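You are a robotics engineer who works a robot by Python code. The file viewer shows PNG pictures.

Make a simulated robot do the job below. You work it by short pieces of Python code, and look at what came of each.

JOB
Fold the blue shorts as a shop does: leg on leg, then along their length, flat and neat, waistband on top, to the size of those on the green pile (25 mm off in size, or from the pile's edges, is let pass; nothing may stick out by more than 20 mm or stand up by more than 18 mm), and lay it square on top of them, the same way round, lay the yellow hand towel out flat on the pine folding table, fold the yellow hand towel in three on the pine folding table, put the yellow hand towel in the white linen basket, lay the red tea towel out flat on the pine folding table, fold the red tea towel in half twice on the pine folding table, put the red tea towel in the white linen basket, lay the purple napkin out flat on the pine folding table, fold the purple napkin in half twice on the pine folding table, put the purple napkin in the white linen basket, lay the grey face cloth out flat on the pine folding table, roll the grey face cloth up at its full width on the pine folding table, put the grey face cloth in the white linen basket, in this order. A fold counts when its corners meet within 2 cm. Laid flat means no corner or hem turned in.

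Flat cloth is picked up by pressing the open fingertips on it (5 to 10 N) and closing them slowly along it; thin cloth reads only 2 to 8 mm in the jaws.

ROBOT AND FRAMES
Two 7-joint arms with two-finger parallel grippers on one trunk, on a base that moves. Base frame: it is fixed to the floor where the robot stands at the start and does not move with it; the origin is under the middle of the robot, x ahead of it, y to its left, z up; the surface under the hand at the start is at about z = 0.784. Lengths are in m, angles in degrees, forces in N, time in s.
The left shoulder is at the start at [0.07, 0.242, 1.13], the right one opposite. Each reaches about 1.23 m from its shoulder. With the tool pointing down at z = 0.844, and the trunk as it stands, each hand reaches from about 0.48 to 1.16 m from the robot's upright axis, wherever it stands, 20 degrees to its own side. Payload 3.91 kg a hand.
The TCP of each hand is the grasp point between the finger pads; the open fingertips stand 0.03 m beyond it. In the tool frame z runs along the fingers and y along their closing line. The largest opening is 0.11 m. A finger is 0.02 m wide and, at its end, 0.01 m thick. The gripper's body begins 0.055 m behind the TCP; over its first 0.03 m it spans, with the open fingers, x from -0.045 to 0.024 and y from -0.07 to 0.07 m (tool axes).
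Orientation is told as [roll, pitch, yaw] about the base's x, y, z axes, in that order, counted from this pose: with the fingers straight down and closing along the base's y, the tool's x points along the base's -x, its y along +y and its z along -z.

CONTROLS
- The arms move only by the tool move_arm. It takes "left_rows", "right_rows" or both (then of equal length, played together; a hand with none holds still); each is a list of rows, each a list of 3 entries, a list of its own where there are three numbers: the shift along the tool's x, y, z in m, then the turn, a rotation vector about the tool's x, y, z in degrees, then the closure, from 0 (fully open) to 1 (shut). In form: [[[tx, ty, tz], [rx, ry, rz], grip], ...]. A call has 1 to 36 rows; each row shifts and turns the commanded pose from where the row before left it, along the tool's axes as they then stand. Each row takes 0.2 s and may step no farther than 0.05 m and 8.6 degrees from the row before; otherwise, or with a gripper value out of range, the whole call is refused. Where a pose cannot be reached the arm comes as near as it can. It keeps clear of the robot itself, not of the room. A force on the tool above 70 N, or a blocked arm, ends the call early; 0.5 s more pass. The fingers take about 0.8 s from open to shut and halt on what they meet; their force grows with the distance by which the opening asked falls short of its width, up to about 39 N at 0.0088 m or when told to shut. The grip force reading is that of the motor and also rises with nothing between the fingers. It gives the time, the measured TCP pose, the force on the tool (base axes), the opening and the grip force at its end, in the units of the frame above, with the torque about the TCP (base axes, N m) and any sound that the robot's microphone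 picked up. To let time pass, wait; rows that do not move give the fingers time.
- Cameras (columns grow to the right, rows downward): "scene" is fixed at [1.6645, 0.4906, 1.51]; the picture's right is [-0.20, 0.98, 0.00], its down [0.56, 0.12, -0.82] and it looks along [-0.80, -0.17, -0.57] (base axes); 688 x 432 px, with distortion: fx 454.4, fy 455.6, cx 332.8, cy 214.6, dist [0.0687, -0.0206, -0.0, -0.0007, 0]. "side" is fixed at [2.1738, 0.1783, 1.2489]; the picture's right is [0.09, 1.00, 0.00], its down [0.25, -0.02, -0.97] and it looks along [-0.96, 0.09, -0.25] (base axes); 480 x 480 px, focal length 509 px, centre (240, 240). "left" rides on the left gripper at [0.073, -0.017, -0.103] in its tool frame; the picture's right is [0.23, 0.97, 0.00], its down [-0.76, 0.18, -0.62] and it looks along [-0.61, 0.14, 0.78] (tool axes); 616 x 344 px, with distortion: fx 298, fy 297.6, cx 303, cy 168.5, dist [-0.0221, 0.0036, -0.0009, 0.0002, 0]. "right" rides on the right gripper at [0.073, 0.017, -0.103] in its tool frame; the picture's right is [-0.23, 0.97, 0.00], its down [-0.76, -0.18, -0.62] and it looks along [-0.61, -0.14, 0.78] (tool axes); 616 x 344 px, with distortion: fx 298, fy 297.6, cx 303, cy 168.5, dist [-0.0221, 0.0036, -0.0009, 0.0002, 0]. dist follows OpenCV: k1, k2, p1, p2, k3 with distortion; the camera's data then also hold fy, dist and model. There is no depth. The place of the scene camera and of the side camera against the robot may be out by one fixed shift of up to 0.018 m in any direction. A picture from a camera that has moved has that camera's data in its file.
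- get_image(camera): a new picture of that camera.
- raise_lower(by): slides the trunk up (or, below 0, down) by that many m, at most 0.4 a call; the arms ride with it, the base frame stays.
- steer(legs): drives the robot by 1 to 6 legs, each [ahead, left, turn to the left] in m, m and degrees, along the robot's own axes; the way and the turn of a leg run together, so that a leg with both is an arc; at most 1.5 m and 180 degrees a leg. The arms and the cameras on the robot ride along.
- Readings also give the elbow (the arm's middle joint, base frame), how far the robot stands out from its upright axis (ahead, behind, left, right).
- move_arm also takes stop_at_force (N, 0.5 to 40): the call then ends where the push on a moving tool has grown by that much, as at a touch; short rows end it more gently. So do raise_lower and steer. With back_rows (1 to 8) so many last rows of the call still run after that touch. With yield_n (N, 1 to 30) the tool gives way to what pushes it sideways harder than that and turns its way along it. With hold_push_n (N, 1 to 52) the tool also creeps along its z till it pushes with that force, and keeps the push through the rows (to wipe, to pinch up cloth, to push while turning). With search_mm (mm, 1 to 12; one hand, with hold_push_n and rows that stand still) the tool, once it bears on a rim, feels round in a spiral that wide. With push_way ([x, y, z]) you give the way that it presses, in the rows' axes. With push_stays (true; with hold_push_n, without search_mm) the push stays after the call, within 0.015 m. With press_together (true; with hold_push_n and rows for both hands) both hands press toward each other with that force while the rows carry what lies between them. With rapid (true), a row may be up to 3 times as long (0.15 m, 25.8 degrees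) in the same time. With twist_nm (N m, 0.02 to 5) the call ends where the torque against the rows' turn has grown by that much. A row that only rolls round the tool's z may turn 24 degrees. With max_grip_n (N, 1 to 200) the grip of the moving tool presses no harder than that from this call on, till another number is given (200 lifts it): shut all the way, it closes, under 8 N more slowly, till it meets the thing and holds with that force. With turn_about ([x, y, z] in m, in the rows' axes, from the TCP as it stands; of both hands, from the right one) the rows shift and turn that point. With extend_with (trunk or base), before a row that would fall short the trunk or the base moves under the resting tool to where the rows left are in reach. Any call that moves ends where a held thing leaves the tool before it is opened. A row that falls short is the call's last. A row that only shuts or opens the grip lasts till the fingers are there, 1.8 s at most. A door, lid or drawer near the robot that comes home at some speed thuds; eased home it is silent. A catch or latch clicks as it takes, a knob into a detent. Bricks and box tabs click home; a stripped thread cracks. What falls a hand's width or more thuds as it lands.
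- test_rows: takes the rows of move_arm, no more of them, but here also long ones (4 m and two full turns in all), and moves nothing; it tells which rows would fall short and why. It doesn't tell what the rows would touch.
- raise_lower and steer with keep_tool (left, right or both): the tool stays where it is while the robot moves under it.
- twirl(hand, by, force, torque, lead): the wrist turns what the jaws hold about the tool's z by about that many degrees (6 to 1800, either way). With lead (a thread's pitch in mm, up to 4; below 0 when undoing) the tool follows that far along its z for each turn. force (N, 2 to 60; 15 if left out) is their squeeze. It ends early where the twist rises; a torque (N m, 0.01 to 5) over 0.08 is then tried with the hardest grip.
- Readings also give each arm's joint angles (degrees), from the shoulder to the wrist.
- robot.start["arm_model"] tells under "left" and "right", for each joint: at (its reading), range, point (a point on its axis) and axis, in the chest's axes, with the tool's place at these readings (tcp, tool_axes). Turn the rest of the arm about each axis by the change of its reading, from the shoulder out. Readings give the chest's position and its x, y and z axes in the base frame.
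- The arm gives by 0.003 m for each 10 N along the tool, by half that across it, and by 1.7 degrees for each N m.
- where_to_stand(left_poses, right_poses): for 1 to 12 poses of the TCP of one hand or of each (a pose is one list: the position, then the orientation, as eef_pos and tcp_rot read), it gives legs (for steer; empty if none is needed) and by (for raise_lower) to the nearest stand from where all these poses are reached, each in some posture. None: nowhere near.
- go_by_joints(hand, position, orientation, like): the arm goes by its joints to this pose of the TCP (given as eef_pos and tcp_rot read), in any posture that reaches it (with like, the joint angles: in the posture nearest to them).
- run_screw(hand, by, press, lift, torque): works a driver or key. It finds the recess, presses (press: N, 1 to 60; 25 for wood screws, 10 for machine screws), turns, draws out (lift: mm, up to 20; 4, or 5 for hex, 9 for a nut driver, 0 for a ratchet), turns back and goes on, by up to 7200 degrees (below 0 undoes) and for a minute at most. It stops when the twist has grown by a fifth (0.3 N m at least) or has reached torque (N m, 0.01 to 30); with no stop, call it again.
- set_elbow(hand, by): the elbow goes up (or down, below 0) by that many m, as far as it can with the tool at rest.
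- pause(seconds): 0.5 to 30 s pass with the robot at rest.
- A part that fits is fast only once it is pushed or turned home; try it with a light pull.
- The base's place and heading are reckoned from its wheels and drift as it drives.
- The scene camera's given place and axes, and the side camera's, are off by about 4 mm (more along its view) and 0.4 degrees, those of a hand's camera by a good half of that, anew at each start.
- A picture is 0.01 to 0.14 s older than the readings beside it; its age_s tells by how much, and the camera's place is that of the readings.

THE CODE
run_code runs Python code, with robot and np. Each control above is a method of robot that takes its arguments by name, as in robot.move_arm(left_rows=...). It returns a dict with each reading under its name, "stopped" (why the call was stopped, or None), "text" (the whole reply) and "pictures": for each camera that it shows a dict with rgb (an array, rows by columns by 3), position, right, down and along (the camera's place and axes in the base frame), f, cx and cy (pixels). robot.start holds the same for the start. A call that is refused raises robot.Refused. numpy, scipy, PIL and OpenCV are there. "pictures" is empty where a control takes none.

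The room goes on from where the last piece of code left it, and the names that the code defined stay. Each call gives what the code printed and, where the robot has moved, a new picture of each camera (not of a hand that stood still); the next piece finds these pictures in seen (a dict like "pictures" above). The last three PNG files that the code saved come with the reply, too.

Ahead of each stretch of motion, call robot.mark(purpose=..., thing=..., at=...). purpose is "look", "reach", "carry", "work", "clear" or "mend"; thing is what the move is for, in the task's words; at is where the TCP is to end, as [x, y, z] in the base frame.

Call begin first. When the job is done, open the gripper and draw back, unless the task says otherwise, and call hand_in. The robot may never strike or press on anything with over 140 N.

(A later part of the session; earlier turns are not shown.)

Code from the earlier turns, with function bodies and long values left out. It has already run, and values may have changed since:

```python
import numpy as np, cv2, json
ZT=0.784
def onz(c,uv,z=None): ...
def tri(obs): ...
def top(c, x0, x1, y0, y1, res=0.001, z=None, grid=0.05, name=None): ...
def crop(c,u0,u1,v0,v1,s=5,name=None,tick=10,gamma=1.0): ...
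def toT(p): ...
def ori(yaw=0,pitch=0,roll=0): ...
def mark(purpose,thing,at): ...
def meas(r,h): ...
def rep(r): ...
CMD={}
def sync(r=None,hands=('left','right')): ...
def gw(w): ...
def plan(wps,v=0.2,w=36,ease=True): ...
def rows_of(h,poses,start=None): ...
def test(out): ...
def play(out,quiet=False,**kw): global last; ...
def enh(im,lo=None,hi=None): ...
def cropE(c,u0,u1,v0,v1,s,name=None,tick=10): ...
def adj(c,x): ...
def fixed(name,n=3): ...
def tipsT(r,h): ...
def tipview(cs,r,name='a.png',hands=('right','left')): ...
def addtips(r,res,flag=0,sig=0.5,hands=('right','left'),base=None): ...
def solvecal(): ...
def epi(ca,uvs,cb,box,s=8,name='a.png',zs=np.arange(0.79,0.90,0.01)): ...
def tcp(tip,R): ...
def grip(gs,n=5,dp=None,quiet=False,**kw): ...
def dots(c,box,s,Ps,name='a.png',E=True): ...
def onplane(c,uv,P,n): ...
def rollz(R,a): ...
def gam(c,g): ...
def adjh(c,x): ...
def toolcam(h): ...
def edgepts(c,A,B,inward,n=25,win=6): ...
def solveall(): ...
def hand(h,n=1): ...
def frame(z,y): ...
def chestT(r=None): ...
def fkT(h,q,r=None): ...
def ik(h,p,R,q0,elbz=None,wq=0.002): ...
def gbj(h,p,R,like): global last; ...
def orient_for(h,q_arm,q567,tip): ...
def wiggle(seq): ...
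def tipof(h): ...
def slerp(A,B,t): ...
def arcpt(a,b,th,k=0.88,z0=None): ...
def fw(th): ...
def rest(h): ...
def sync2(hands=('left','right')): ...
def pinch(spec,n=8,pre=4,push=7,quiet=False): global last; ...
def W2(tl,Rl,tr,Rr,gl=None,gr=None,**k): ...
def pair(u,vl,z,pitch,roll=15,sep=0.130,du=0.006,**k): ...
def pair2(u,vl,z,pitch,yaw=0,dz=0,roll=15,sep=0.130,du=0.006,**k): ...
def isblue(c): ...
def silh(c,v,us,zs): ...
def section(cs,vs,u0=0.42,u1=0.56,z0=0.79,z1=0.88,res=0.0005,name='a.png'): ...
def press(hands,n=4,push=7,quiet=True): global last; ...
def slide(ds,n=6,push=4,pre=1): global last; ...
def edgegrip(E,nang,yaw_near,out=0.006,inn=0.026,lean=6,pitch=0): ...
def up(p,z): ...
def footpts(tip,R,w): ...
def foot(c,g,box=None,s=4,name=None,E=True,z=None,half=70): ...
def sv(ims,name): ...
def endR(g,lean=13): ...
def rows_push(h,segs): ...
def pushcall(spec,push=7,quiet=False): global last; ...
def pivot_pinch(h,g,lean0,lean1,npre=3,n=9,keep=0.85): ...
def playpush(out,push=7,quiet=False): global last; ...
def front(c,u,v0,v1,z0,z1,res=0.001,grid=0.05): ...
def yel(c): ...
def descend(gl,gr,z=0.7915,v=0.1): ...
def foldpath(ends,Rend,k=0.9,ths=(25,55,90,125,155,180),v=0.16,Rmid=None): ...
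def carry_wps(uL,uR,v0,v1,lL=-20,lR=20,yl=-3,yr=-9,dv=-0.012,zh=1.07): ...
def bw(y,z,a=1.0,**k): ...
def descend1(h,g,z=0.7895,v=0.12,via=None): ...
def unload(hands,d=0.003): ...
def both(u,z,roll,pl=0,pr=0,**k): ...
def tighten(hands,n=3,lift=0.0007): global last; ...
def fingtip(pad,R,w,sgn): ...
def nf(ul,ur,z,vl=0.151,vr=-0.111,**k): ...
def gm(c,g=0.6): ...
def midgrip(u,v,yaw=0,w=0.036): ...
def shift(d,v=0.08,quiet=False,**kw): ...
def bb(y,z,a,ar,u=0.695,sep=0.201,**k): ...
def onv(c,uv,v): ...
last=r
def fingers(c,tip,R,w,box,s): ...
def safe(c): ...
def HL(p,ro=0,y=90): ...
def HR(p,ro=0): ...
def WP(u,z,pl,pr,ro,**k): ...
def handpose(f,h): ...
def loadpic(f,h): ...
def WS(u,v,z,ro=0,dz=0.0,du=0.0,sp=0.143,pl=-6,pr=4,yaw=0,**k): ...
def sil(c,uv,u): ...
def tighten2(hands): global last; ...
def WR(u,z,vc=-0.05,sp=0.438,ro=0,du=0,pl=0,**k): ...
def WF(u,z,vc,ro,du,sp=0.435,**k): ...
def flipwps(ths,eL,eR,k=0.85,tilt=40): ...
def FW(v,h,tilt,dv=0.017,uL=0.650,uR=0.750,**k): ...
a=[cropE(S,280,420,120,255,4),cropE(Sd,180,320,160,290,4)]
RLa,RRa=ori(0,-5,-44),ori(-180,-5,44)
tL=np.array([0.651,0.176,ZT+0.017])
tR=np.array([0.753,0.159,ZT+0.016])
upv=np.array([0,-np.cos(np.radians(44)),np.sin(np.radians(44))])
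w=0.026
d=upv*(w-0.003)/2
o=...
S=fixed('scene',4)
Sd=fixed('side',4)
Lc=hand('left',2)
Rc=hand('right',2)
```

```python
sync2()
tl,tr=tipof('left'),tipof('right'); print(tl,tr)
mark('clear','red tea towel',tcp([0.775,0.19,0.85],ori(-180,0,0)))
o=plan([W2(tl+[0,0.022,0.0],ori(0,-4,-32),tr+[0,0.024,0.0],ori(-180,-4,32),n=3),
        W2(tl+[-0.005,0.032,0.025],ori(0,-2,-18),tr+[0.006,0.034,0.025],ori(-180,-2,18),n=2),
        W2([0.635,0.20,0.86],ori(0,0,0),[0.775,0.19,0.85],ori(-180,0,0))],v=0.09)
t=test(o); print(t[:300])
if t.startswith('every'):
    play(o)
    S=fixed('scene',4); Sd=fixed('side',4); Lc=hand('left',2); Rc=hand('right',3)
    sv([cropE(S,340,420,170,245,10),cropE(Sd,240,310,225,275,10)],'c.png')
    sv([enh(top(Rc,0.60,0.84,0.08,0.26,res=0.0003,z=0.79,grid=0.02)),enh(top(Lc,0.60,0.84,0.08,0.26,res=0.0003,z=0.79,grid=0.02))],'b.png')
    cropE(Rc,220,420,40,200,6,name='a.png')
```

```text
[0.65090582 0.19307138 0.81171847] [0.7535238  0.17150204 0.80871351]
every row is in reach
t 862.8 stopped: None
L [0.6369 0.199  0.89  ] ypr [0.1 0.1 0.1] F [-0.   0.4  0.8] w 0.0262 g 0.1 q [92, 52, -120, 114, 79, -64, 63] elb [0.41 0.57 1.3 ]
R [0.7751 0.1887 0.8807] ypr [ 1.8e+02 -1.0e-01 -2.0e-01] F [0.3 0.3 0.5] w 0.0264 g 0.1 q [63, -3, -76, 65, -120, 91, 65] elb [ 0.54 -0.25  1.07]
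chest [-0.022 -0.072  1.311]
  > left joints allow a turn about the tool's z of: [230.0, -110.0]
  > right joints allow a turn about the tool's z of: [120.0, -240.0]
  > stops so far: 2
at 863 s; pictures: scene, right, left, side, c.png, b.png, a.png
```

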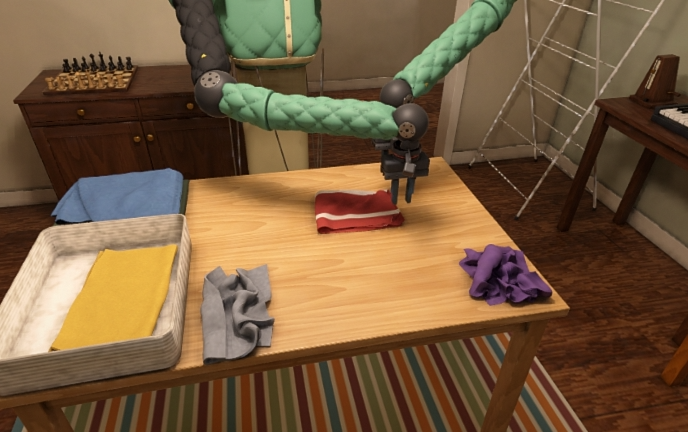

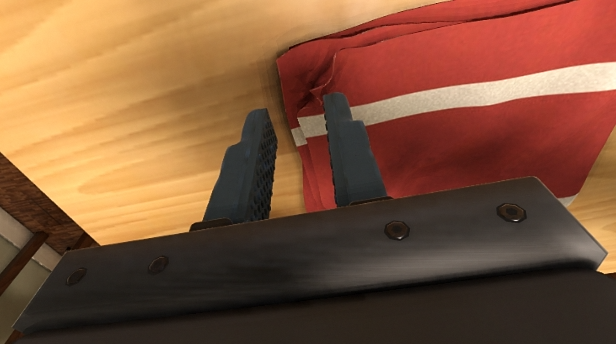

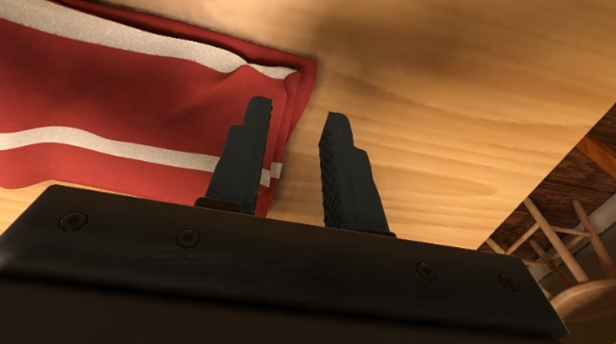

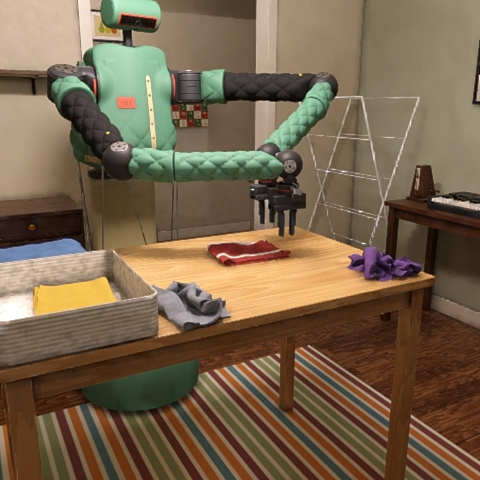

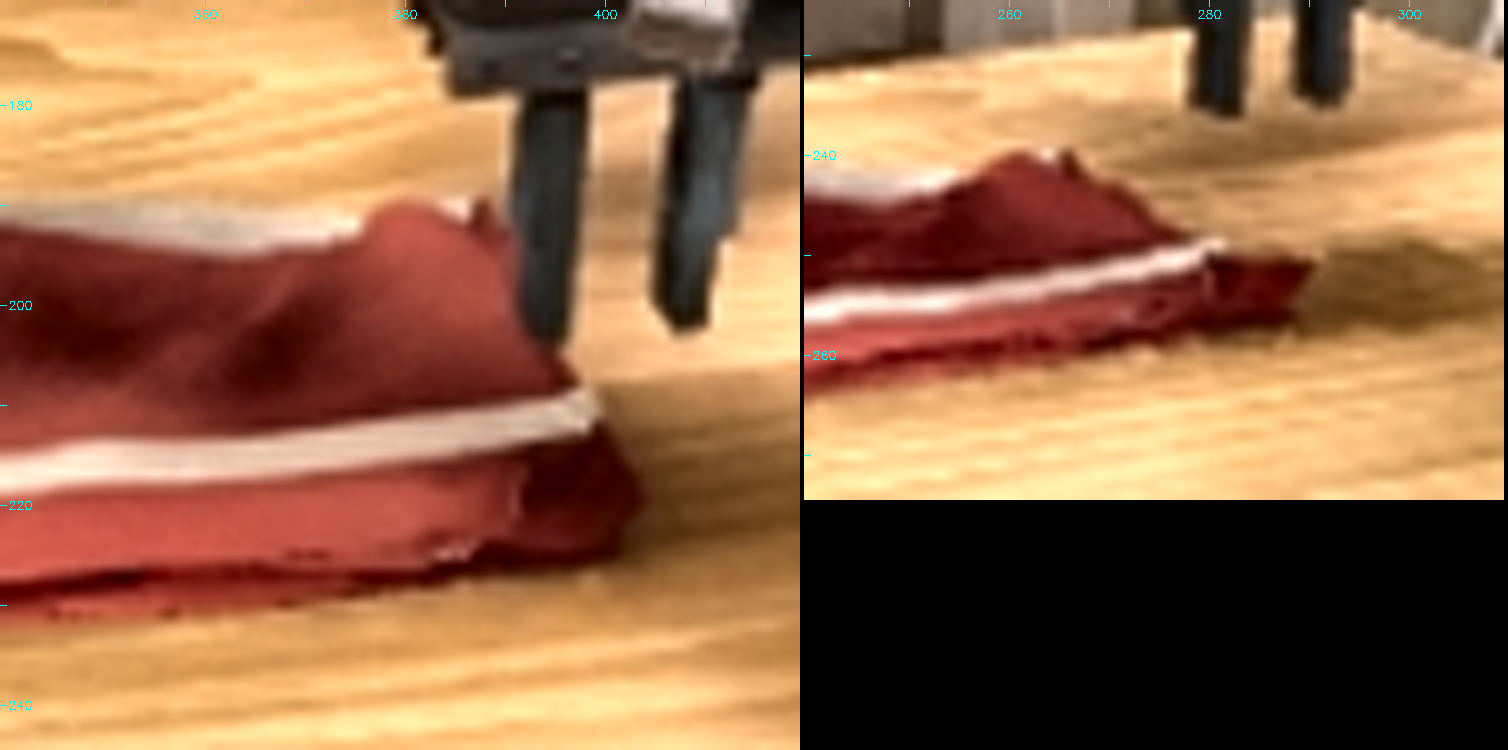

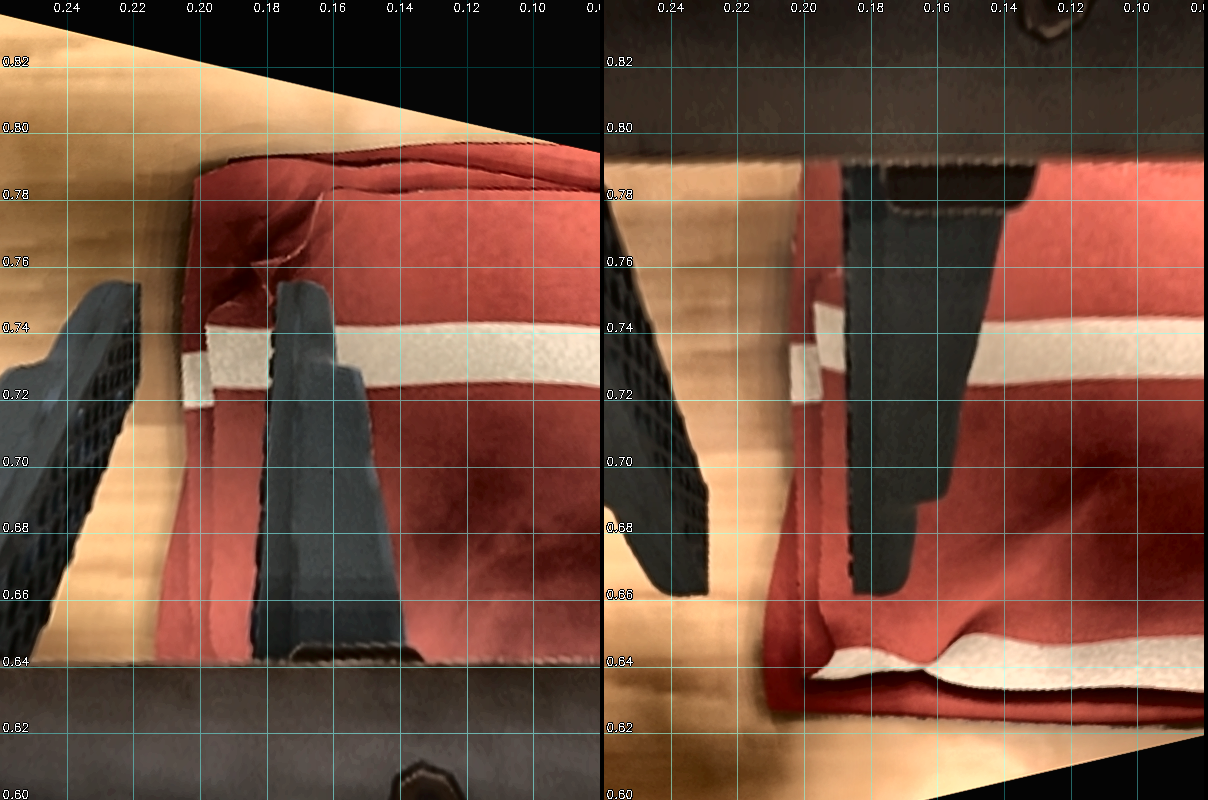

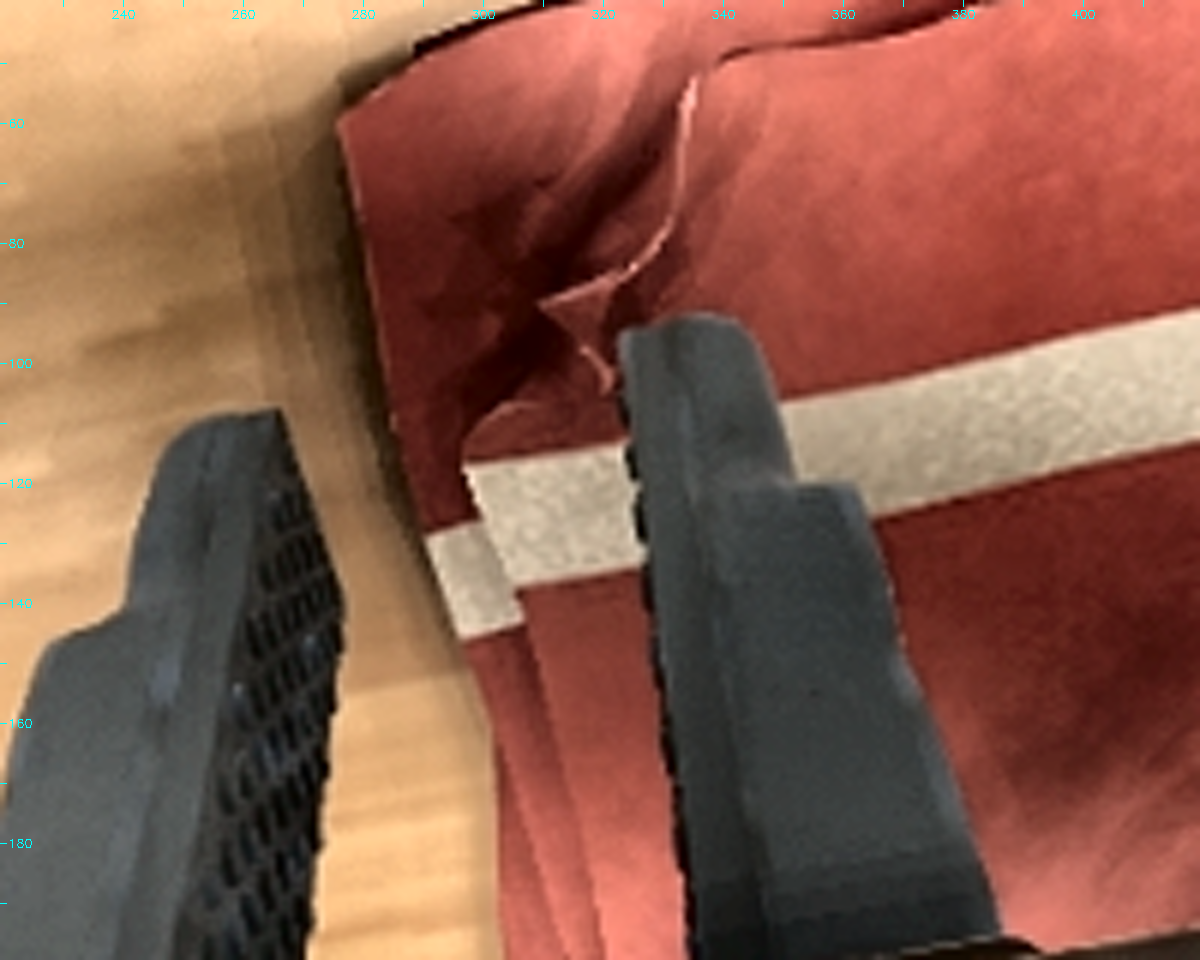

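```python
sync2()
RL0,RR0=ori(0,0,0),ori(-180,0,0)
mark('work','red tea towel',tcp([0.768,0.165,0.79],RR0))
o=plan([W2([0.646,0.152,0.835],RL0,[0.768,0.148,0.828],RR0,1.0,1.0,n=3),W2([0.648,0.146,0.7925],RL0,[0.768,0.143,0.7925],RR0,v=0.06)],v=0.1)
t=test(o); print(t[:200])
play(o)
press(['left','right'],n=3,push=3)
r=pushcall({'left':[(8,[0,0.021,0],gw(0.042)),(1,[0,0,0],None)],'right':[(8,[0,0.023,0],gw(0.046)),(1,[0,0,0],None)]},push=3)
sync2()
Lc=hand('left',2); Rc=hand('right',3)
sv([cropE(Lc,200,420,20,200,4),cropE(Rc,180,400,20,200,4)],'b.png')
```

```text
every row is in reach
t 865.4 stopped: None
L [0.6488 0.1465 0.8199] ypr [-0.2  0.1  0.1] F [-0.1 -1.4  0.3] w 0.0009 g 0.1 q [86, 45, -120, 108, 76, -60, 67] elb [0.46 0.52 1.27]
R [0.7679 0.1435 0.8254] ypr [-1.8e+02  1.0e-01  0.0e+00] F [ 0.8  0.6 -0.7] w 0.0 g 27.2 q [60, 1, -78, 68, -121, 88, 64] elb [ 0.53 -0.3   1.05]
chest [-0.021 -0.075  1.311]
  > left joints allow a turn about the tool's z of: [240.0, -110.0]
  > right joints allow a turn about the tool's z of: [120.0, -240.0]
  > stops so far: 2
  ! off left [ 0.0008  0.0005 -0.0026] 0.2
  ! off right [-0.0001  0.0005  0.0029] 0.1
[('left', array([0.6475, 0.1469, 0.7885]), array([0.3, 0.1, 1.9])), ('right', array([0.7671, 0.144 , 0.7908]), array([-0.7,  0.1,  0.7]))]
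t 868.8 stopped: None
L [0.6491 0.1674 0.8188] ypr [-0.5  0.  -0.1] F [-0.4 -1.   4. ] w 0.0418 g 0.0 q [86, 47, -120, 108, 76, -60, 65] elb [0.44 0.54 1.27]
R [0.7688 0.1667 0.8201] ypr [1.799e+02 1.000e-01 4.000e-01] F [ 0.  -1.1  2.5] w 0.0459 g 0.0 q [60, -1, -79, 65, -122, 88, 64] elb [ 0.53 -0.27  1.05]
chest [-0.022 -0.073  1.311]
  > left joints allow a turn about the tool's z of: [240.0, -110.0]
  > right joints allow a turn about the tool's z of: [120.0, -240.0]
  > stops so far: 2
left tip [0.6491 0.1674 0.7888]
right tip [0.7688 0.1665 0.7901]
at 869 s; pictures: scene, right, left, side, b.png
```

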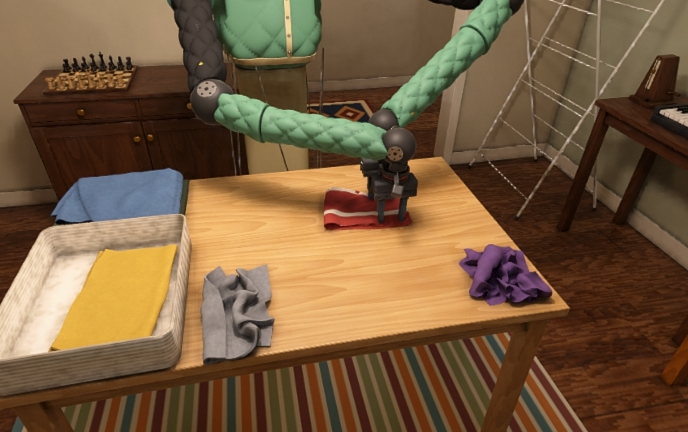

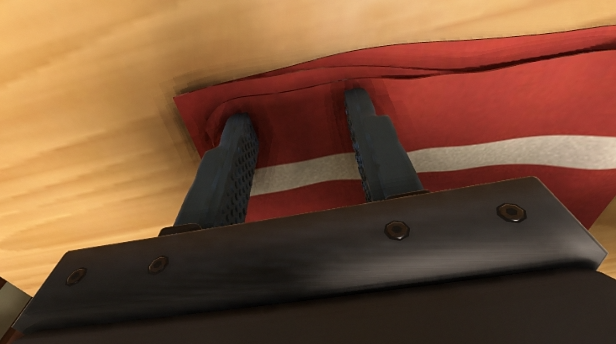

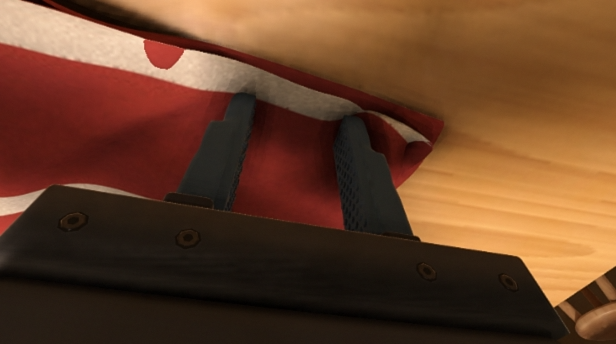

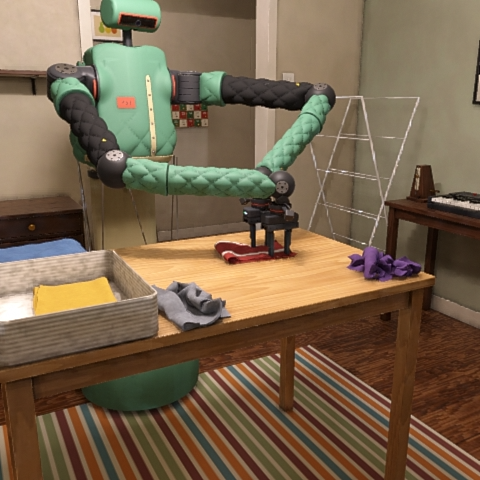

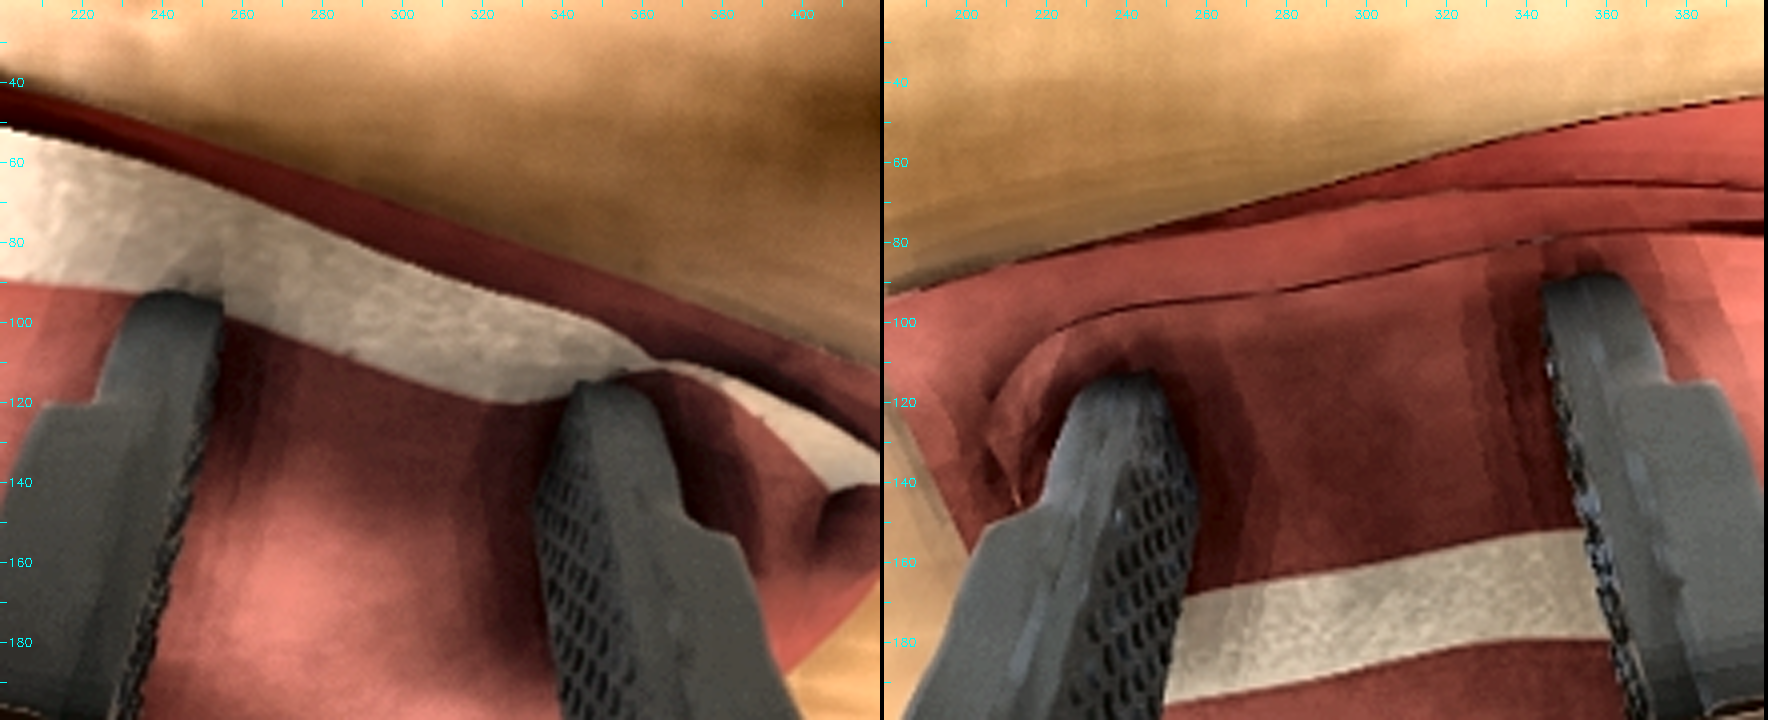

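```python
def stroke(h,Rend,w1,dirv,npre=2,n=6):
    """open to w1 with the trailing finger still; dirv = stroke direction"""
    p,R,g0=CMD[h]; w0=0.11*(1-g0); t0=tipof(h); dirv=np.array(dirv,float)
    ny=lambda R: R[:,1]*np.sign(R[:,1]@dirv)
    tr=t0-ny(R)*(w0/2+0.01); L=[]
    for i in range(npre):
        Ri=slerp(R,Rend,(i+1)/npre); L.append((tcp(tr+ny(Ri)*(w0/2+0.01),Ri),Ri,g0))
    for i in range(n):
        w=w0+(w1-w0)*(i+1)/n; L.append((tcp(tr+ny(Rend)*(w/2+0.01),Rend),Rend,gw(w)))
    return L+[L[-1]]
r=playpush({'left':stroke('left',ori(0,0,2.5),0.066,[0,1,0],npre=3),'right':stroke('right',ori(-180,0,-2.2),0.074,[0,1,0],npre=3)},push=6)
sync2()
Lc=hand('left',2); Rc=hand('right',3); S=fixed('scene',4)
sv([cropE(Lc,260,500,20,220,4),cropE(Rc,120,380,20,220,4)],'b.png')
cropE(S,310,430,170,245,10,name='c.png');
```

```text
t 871.7 stopped: None
L [0.6481 0.1788 0.8189] ypr [0.1 0.1 2.3] F [-1.3 -0.3  6.7] w 0.0685 g 0.1 q [86, 47, -121, 108, 75, -62, 66] elb [0.45 0.54 1.27]
R [0.7685 0.1808 0.8188] ypr [179.8   0.   -1.5] F [ 0.1 -1.4  4.8] w 0.074 g 0.6 q [60, -2, -78, 64, -122, 86, 64] elb [ 0.52 -0.26  1.05]
chest [-0.023 -0.073  1.311]
  > left joints allow a turn about the tool's z of: [240.0, -110.0]
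  > right joints allow a turn about the tool's z of: [120.0, -240.0]
  > stops so far: 2
left tip [0.6481 0.18   0.7889]
right tip [0.7685 0.1816 0.7888]
at 872 s; pictures: scene, right, left, side, c.png
```

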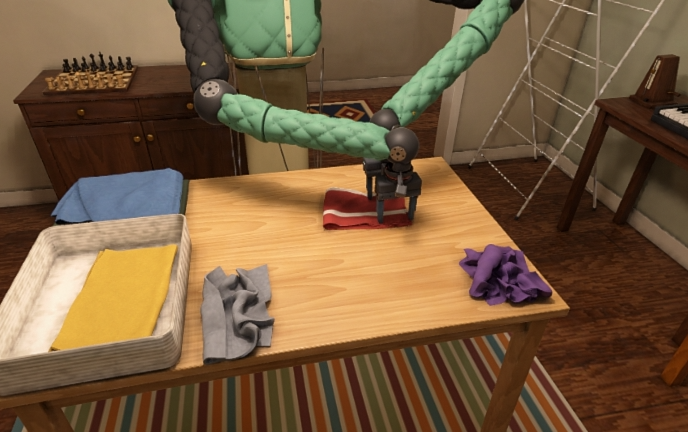

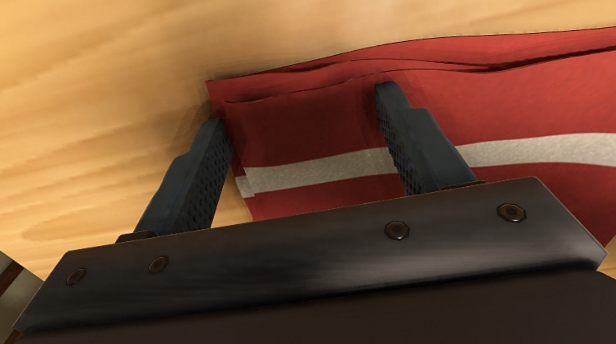

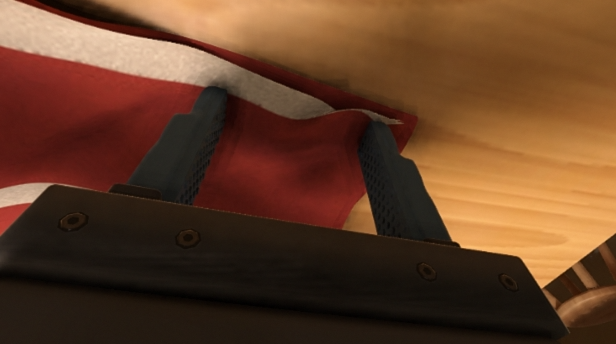

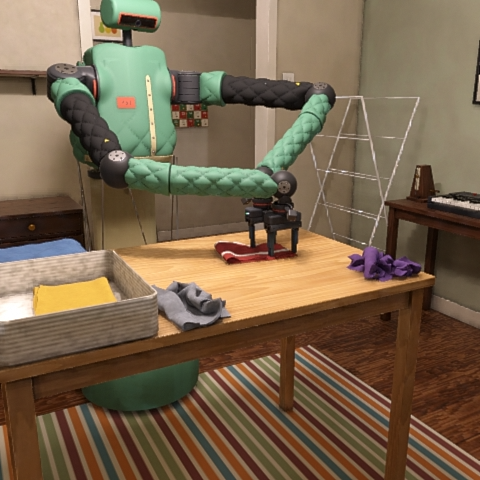

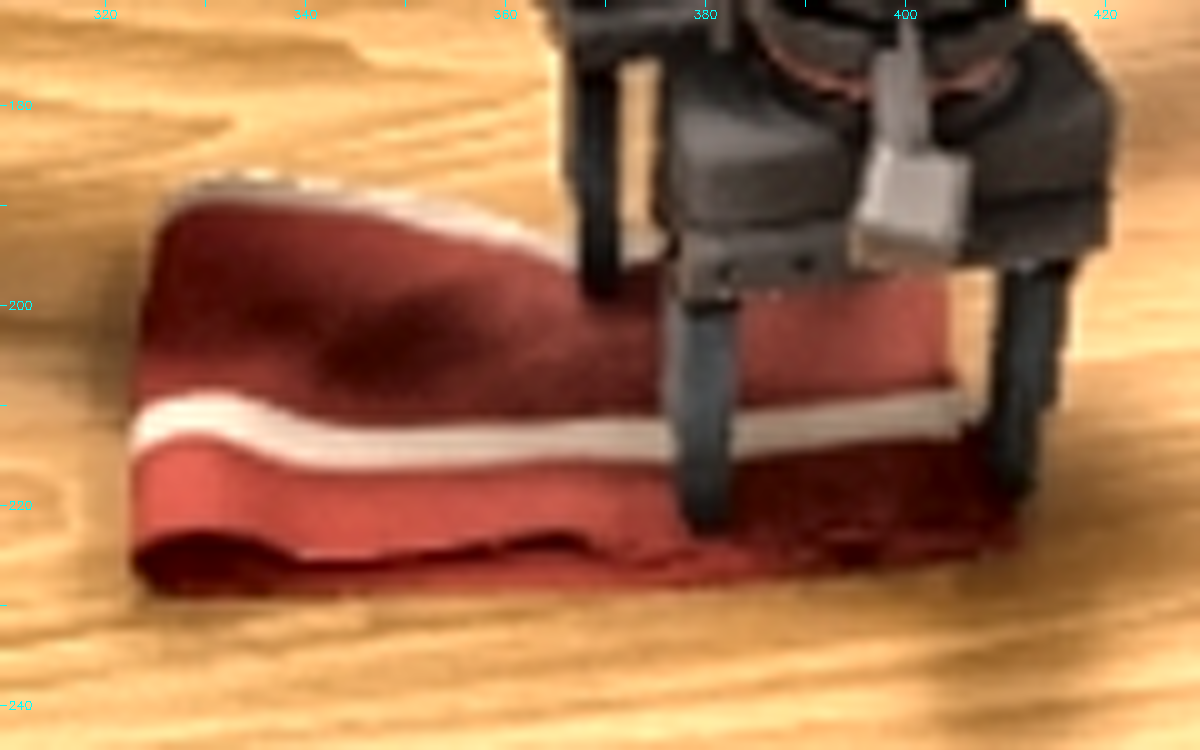

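```python
tl,tr=tipof('left'),tipof('right')
mark('clear','red tea towel',tcp(up(tr,0.85),RR0))
o=plan([W2(up(tl,0.815),CMD['left'][1],up(tr,0.815),CMD['right'][1]),W2([0.645,0.16,0.85],RL0,[0.772,0.16,0.85],RR0)],v=0.1)
play(o,quiet=True)
r=robot.set_elbow(hand='right',by=0.15); last=r; rep(r); sync2()
Lc=hand('left',2); Rc=hand('right',3); S=fixed('scene',5); Sd=fixed('side',4)
sv([enh(top(Rc,0.60,0.84,0.10,0.27,res=0.0003,z=0.79,grid=0.02)),enh(top(Lc,0.60,0.84,0.10,0.27,res=0.0003,z=0.79,grid=0.02))],'b.png')
sv([cropE(S,310,430,170,245,8),cropE(Sd,205,310,225,275,8)],'c.png')
```

```text
! off left [ 0.0006 -0.0011 -0.0024] 0.4
t 874.6 stopped: None
L [0.6446 0.1591 0.8761] ypr [0.1 0.1 0.4] F [-0.6 -0.3 -0.7] w 0.0655 g 0.1 q [90, 48, -119, 112, 79, -64, 66] elb [0.44 0.54 1.29]
R [0.7707 0.1588 0.8778] ypr [-179.9   -0.2   -0.6] F [-0.4 -0.1 -0.5] w 0.0742 g 0.1 q [80, 0, -104, 70, -94, 73, 71] elb [ 0.59 -0.28  1.21]
chest [-0.021 -0.073  1.31 ]
  > stops so far: 2
at 875 s; pictures: scene, right, left, side, b.png, c.png
```

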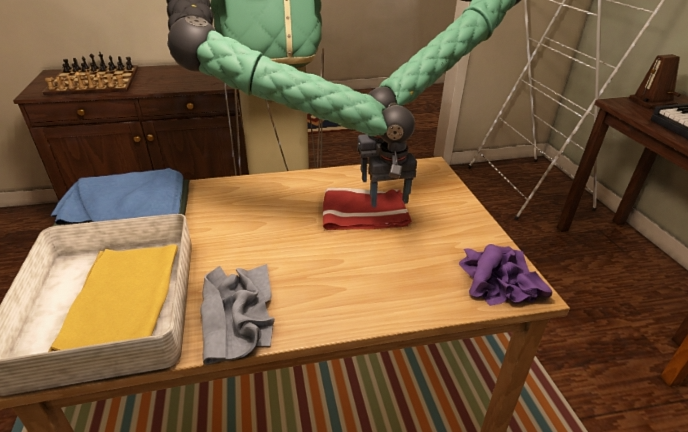

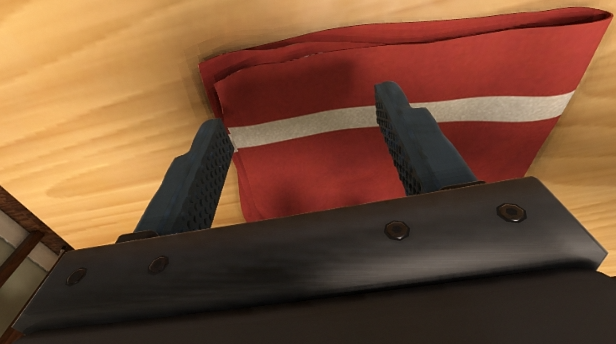

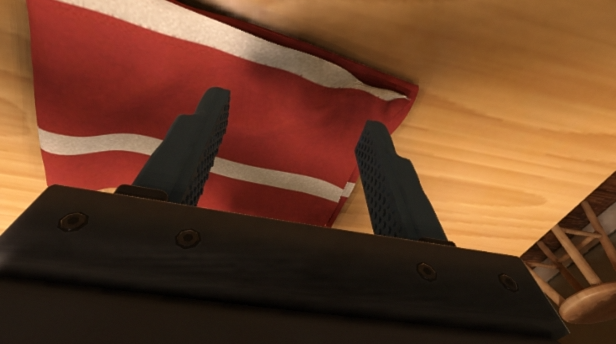

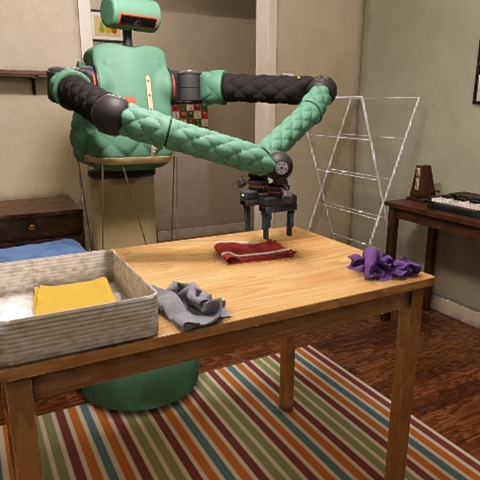

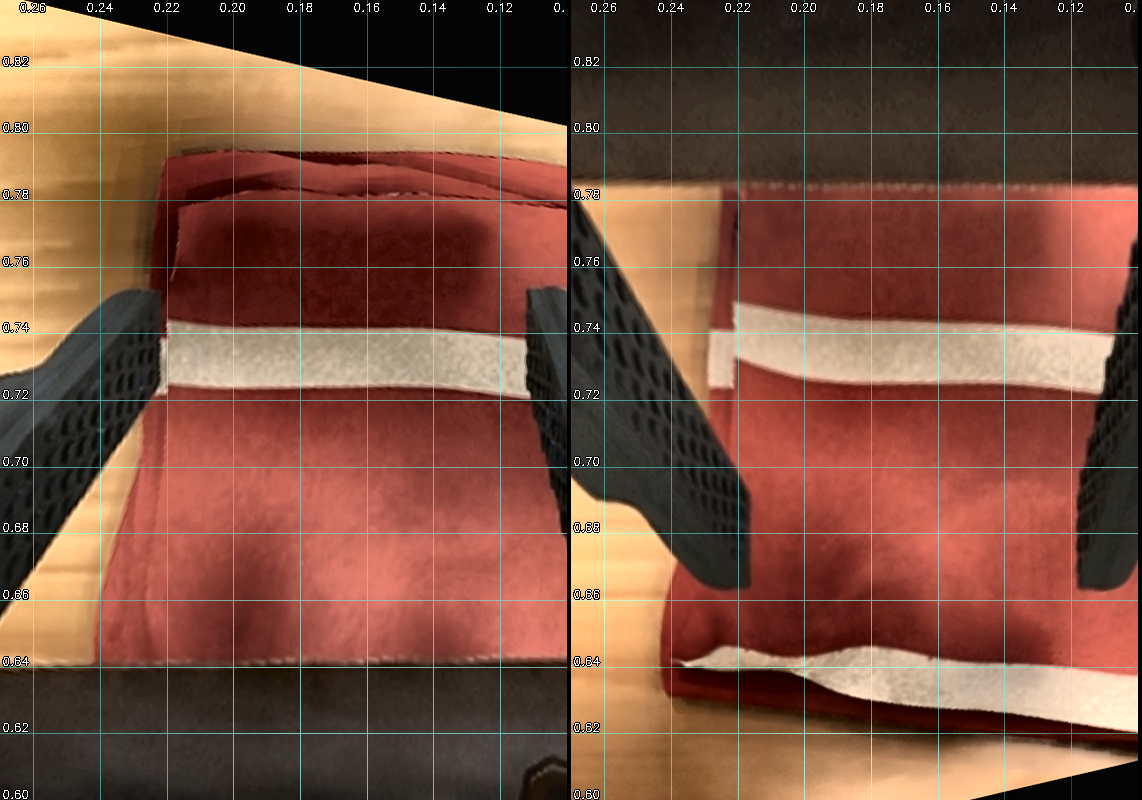

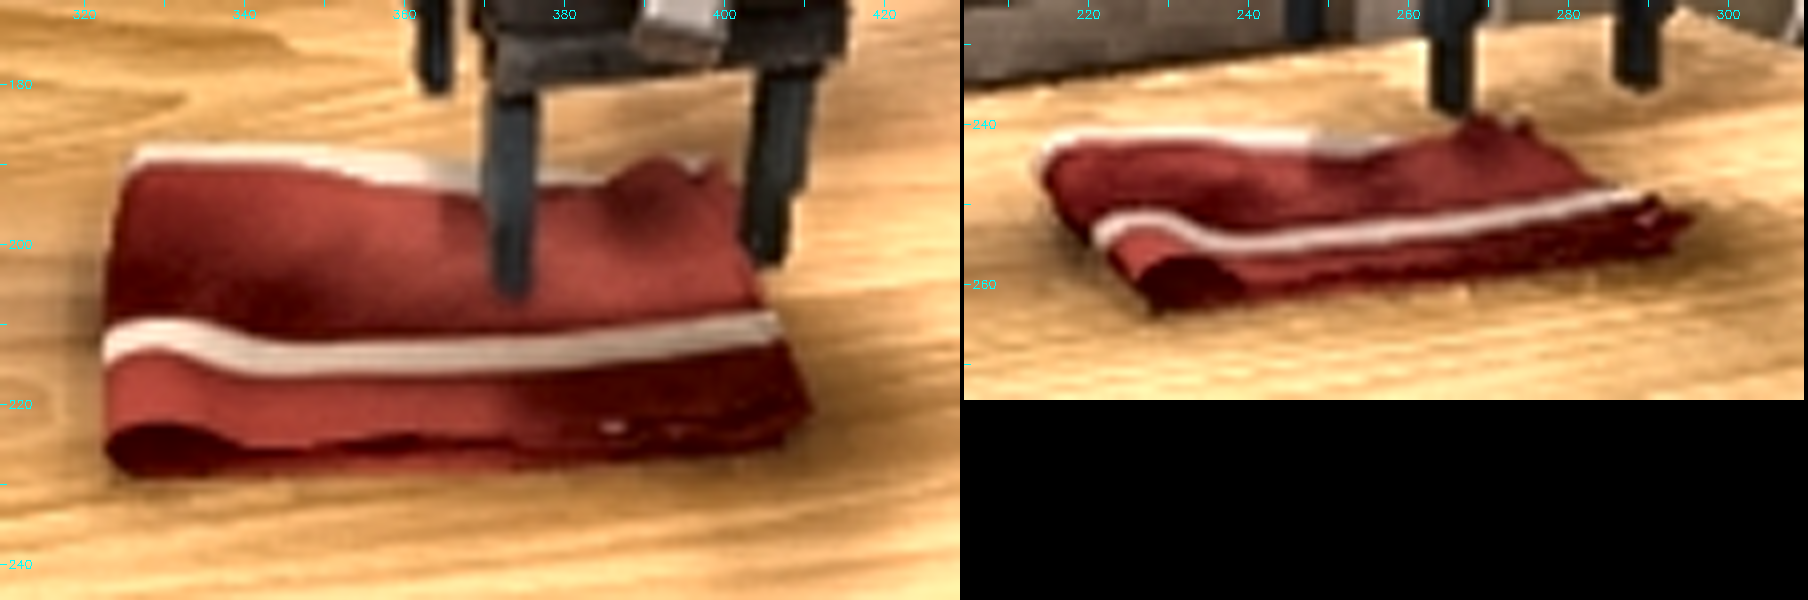

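```python
crop(Rc,185,265,35,125,10,name='a.png',gamma=0.6)
print('L3',tri([(Rc,(199,64)),(Sd,(295.3,252)),(S,(410.7,220.5))]))
print('L4',tri([(Rc,(215,83)),(Sd,(291,249.5))]))
print('L1 scene',onz(S,np.array([[408,224.5]]),0.785))
print('fold far',tri([(Rc,(611,14)),(Sd,(226,260)),(S,(322.5,224.5))]))
print('fold stripe',tri([(Rc,(573,98)),(Sd,(220.5,254.5)),(S,(322.5,213))]))
print('fold near',tri([(Sd,(213.5,245.5)),(S,(325,191))]))
top(S,0.56,0.86,-0.10,0.28,res=0.0005,z=0.795,grid=0.02,name='c.png');
for (pl_,ro_) in [(0,-20),(-10,-12),(-14,-10),(-8,-8)]:
    o={'left':[(tcp([0.815,-0.565,0.825],ori(0,pl_,ro_)),ori(0,pl_,ro_),1.0)],'right':[(tcp([0.93,-0.565,0.825],ori(-180,0,0)),ori(-180,0,0),1.0)]}
    o=plan([W2([0.75,-0.2,1.07],RL0,[0.87,-0.2,1.07],RR0),W2([0.815,-0.40,1.05],ori(0,pl_,ro_),[0.93,-0.40,1.05],RR0),W2([0.815,-0.565,0.825],ori(0,pl_,ro_),[0.93,-0.565,0.825],RR0)])
    print(pl_,ro_,test(o)[:230])
```

```text
L3 (array([0.79276754, 0.21560217, 0.79768045]), [[2.6, 1.9], [0.7, -0.4], [-0.4, 0.6]])
L4 (array([0.78122467, 0.20726073, 0.80308672]), [[4.5, 0.9], [0.8, -0.1]])
L1 scene [0.79022026 0.21135096 0.785     ]
fold far (array([ 0.77067539, -0.01765225,  0.79865192]), [[-3.1, 0.2], [-0.1, -0.7], [-0.3, 0.6]])
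fold stripe (array([ 0.72146938, -0.01108185,  0.8013388 ]), [[-2.7, 0.3], [0.4, -0.5], [-0.8, 0.4]])
fold near (array([0.60078006, 0.01830185, 0.79491367]), [[-0.1, -0.0], [0.1, 0.1]])
0 -20 left hand would fall short: row 24, 25 (row 24: joint 2 at its end (1 is at the shoulder); short by 0.03 m and 0.0 degrees; the last pose is in reach with the trunk moved by -0.25 m; with extend_with the robot looks for a place fr
-10 -12 left hand would fall short: row 24, 25 (row 24: joint 2 at its end (1 is at the shoulder); short by 0.034 m and 0.0 degrees; no clear posture reaches the last pose from here; it does with the base 0.071 m ahead and -0.071 to the l
-14 -10 left hand would fall short: row 24, 25 (row 24: joint 2 at its end (1 is at the shoulder); short by 0.033 m and 0.0 degrees; no clear posture reaches the last pose from here; it does with the base 0.0 m ahead and -0.1 to the left;
-8 -8 left hand would fall short: row 23, 24, 25 (row 23: the arm would meet the other arm; short by 0.035 m and 0.0 degrees; no clear posture reaches the last pose from here; it does with the base 0.071 m ahead and -0.071 to the left;
at 875 s; pictures: scene, side, a.png, c.png
```

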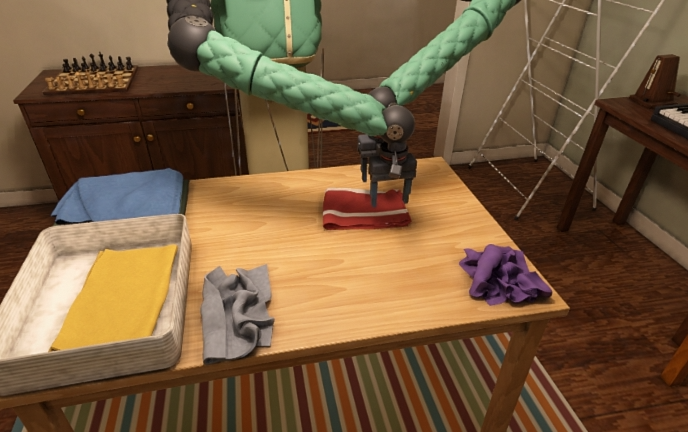

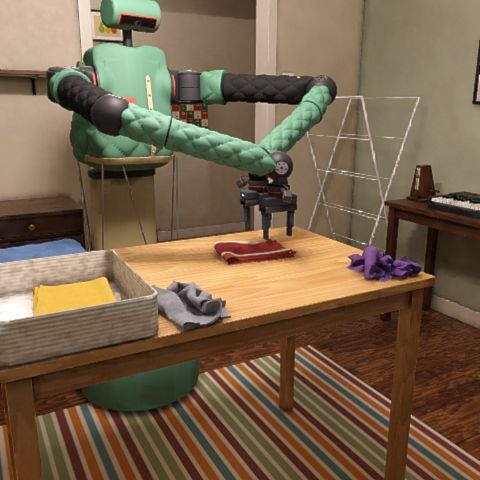

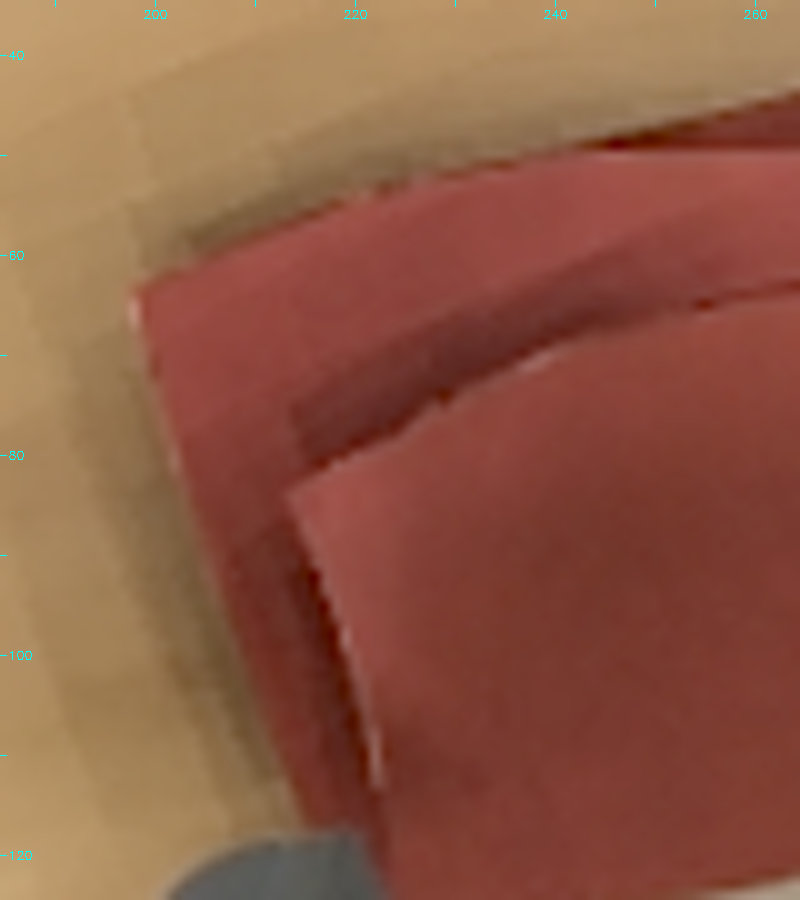

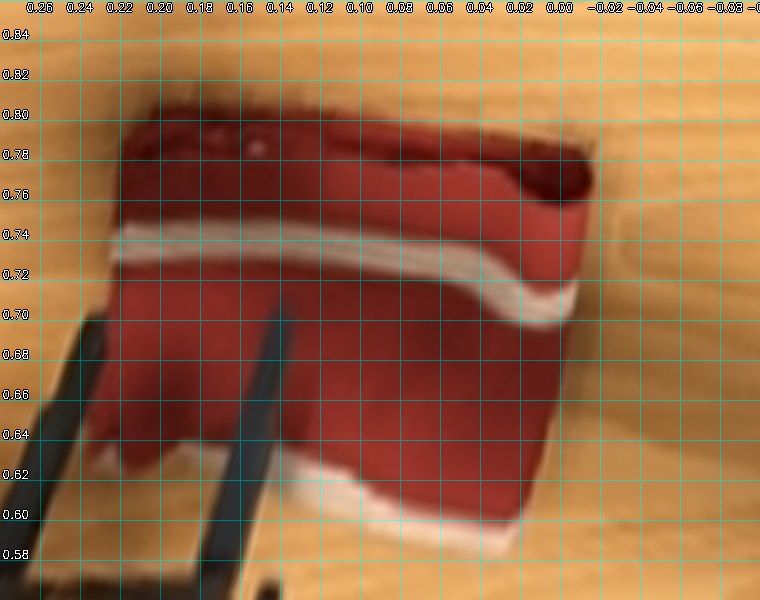

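```python
RLa,RRa=ori(-8,0,0),ori(-186,0,0)
mark('work','red tea towel',tcp([0.773,0.192,0.79],RRa))
o=plan([W2([0.648,0.212,0.822],RLa,[0.773,0.192,0.822],RRa,gw(0.012),gw(0.012),n=3),W2([0.648,0.212,0.792],RLa,[0.773,0.192,0.792],RRa,v=0.06)],v=0.12)
print(test(o)[:100]); play(o,quiet=True)
press(['left','right'],n=7,push=15)
sync2()
tl,tr=tipof('left'),tipof('right')
gl=edgegrip((0.632,0.011),-102,0,out=0.008,inn=0.034,lean=5,pitch=-4)
gr=edgegrip((0.745,-0.014),-102,-180,out=0.008,inn=0.034,lean=5,pitch=-4)
print(gl['yaw'],gr['yaw'])
mark('reach','red tea towel',tcp(up(gr['tip'],0.79),gr['R']))
o=plan([W2(up(tl,0.82),RLa,up(tr,0.82),RRa,v=0.08),W2([0.645,0.15,0.85],RLa,[0.768,0.13,0.85],RRa),W2(up(gl['tip'],0.84),gl['R'],up(gr['tip'],0.84),gr['R'],gw(gl['w']),gw(gr['w']))],v=0.16)
print(test(o)[:100]); play(o)
Lc=hand('left',2); Rc=hand('right',3); S=fixed('scene',5); Sd=fixed('side',4)
sv([enh(top(Rc,0.58,0.84,-0.06,0.26,res=0.0004,z=0.795,grid=0.02)),enh(top(Lc,0.58,0.84,-0.06,0.26,res=0.0004,z=0.795,grid=0.02))],'b.png')
sv([cropE(S,310,430,170,245,8),cropE(Sd,205,310,225,275,8)],'c.png')
```

```text
every row is in reach
[('left', array([0.6481, 0.2105, 0.7876]), array([-2.4,  0.4, 15.8])), ('right', array([0.7725, 0.1919, 0.787 ]), array([-1.5, -1.2, 15.5]))]
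-12 -192
every row is in reach
t 880.7 stopped: None
L [0.6346 0.0208 0.8623] ypr [-12.   -3.8   4.7] F [-0.1 -0.6  0. ] w 0.0424 g 0.0 q [89, 34, -118, 112, 72, -67, 72] elb [0.52 0.44 1.27]
R [ 0.7494 -0.0044  0.8656] ypr [168.2  -3.8  -4.8] F [ 0.6 -0.6 -0.7] w 0.0419 g 0.0 q [80, 19, -103, 87, -94, 69, 81] elb [ 0.57 -0.46  1.2 ]
chest [-0.021 -0.076  1.304]
  > left joints allow a turn about the tool's z of: [250.0, -110.0]
  > right joints allow a turn about the tool's z of: [90.0, -250.0]
  > stops so far: 2
  ! off left [ 0.0025 -0.0008 -0.0075] 0.4
  ! off right [ 0.0002 -0.0001 -0.0042] 0.4
at 881 s; pictures: scene, right, left, side, b.png, c.png
```

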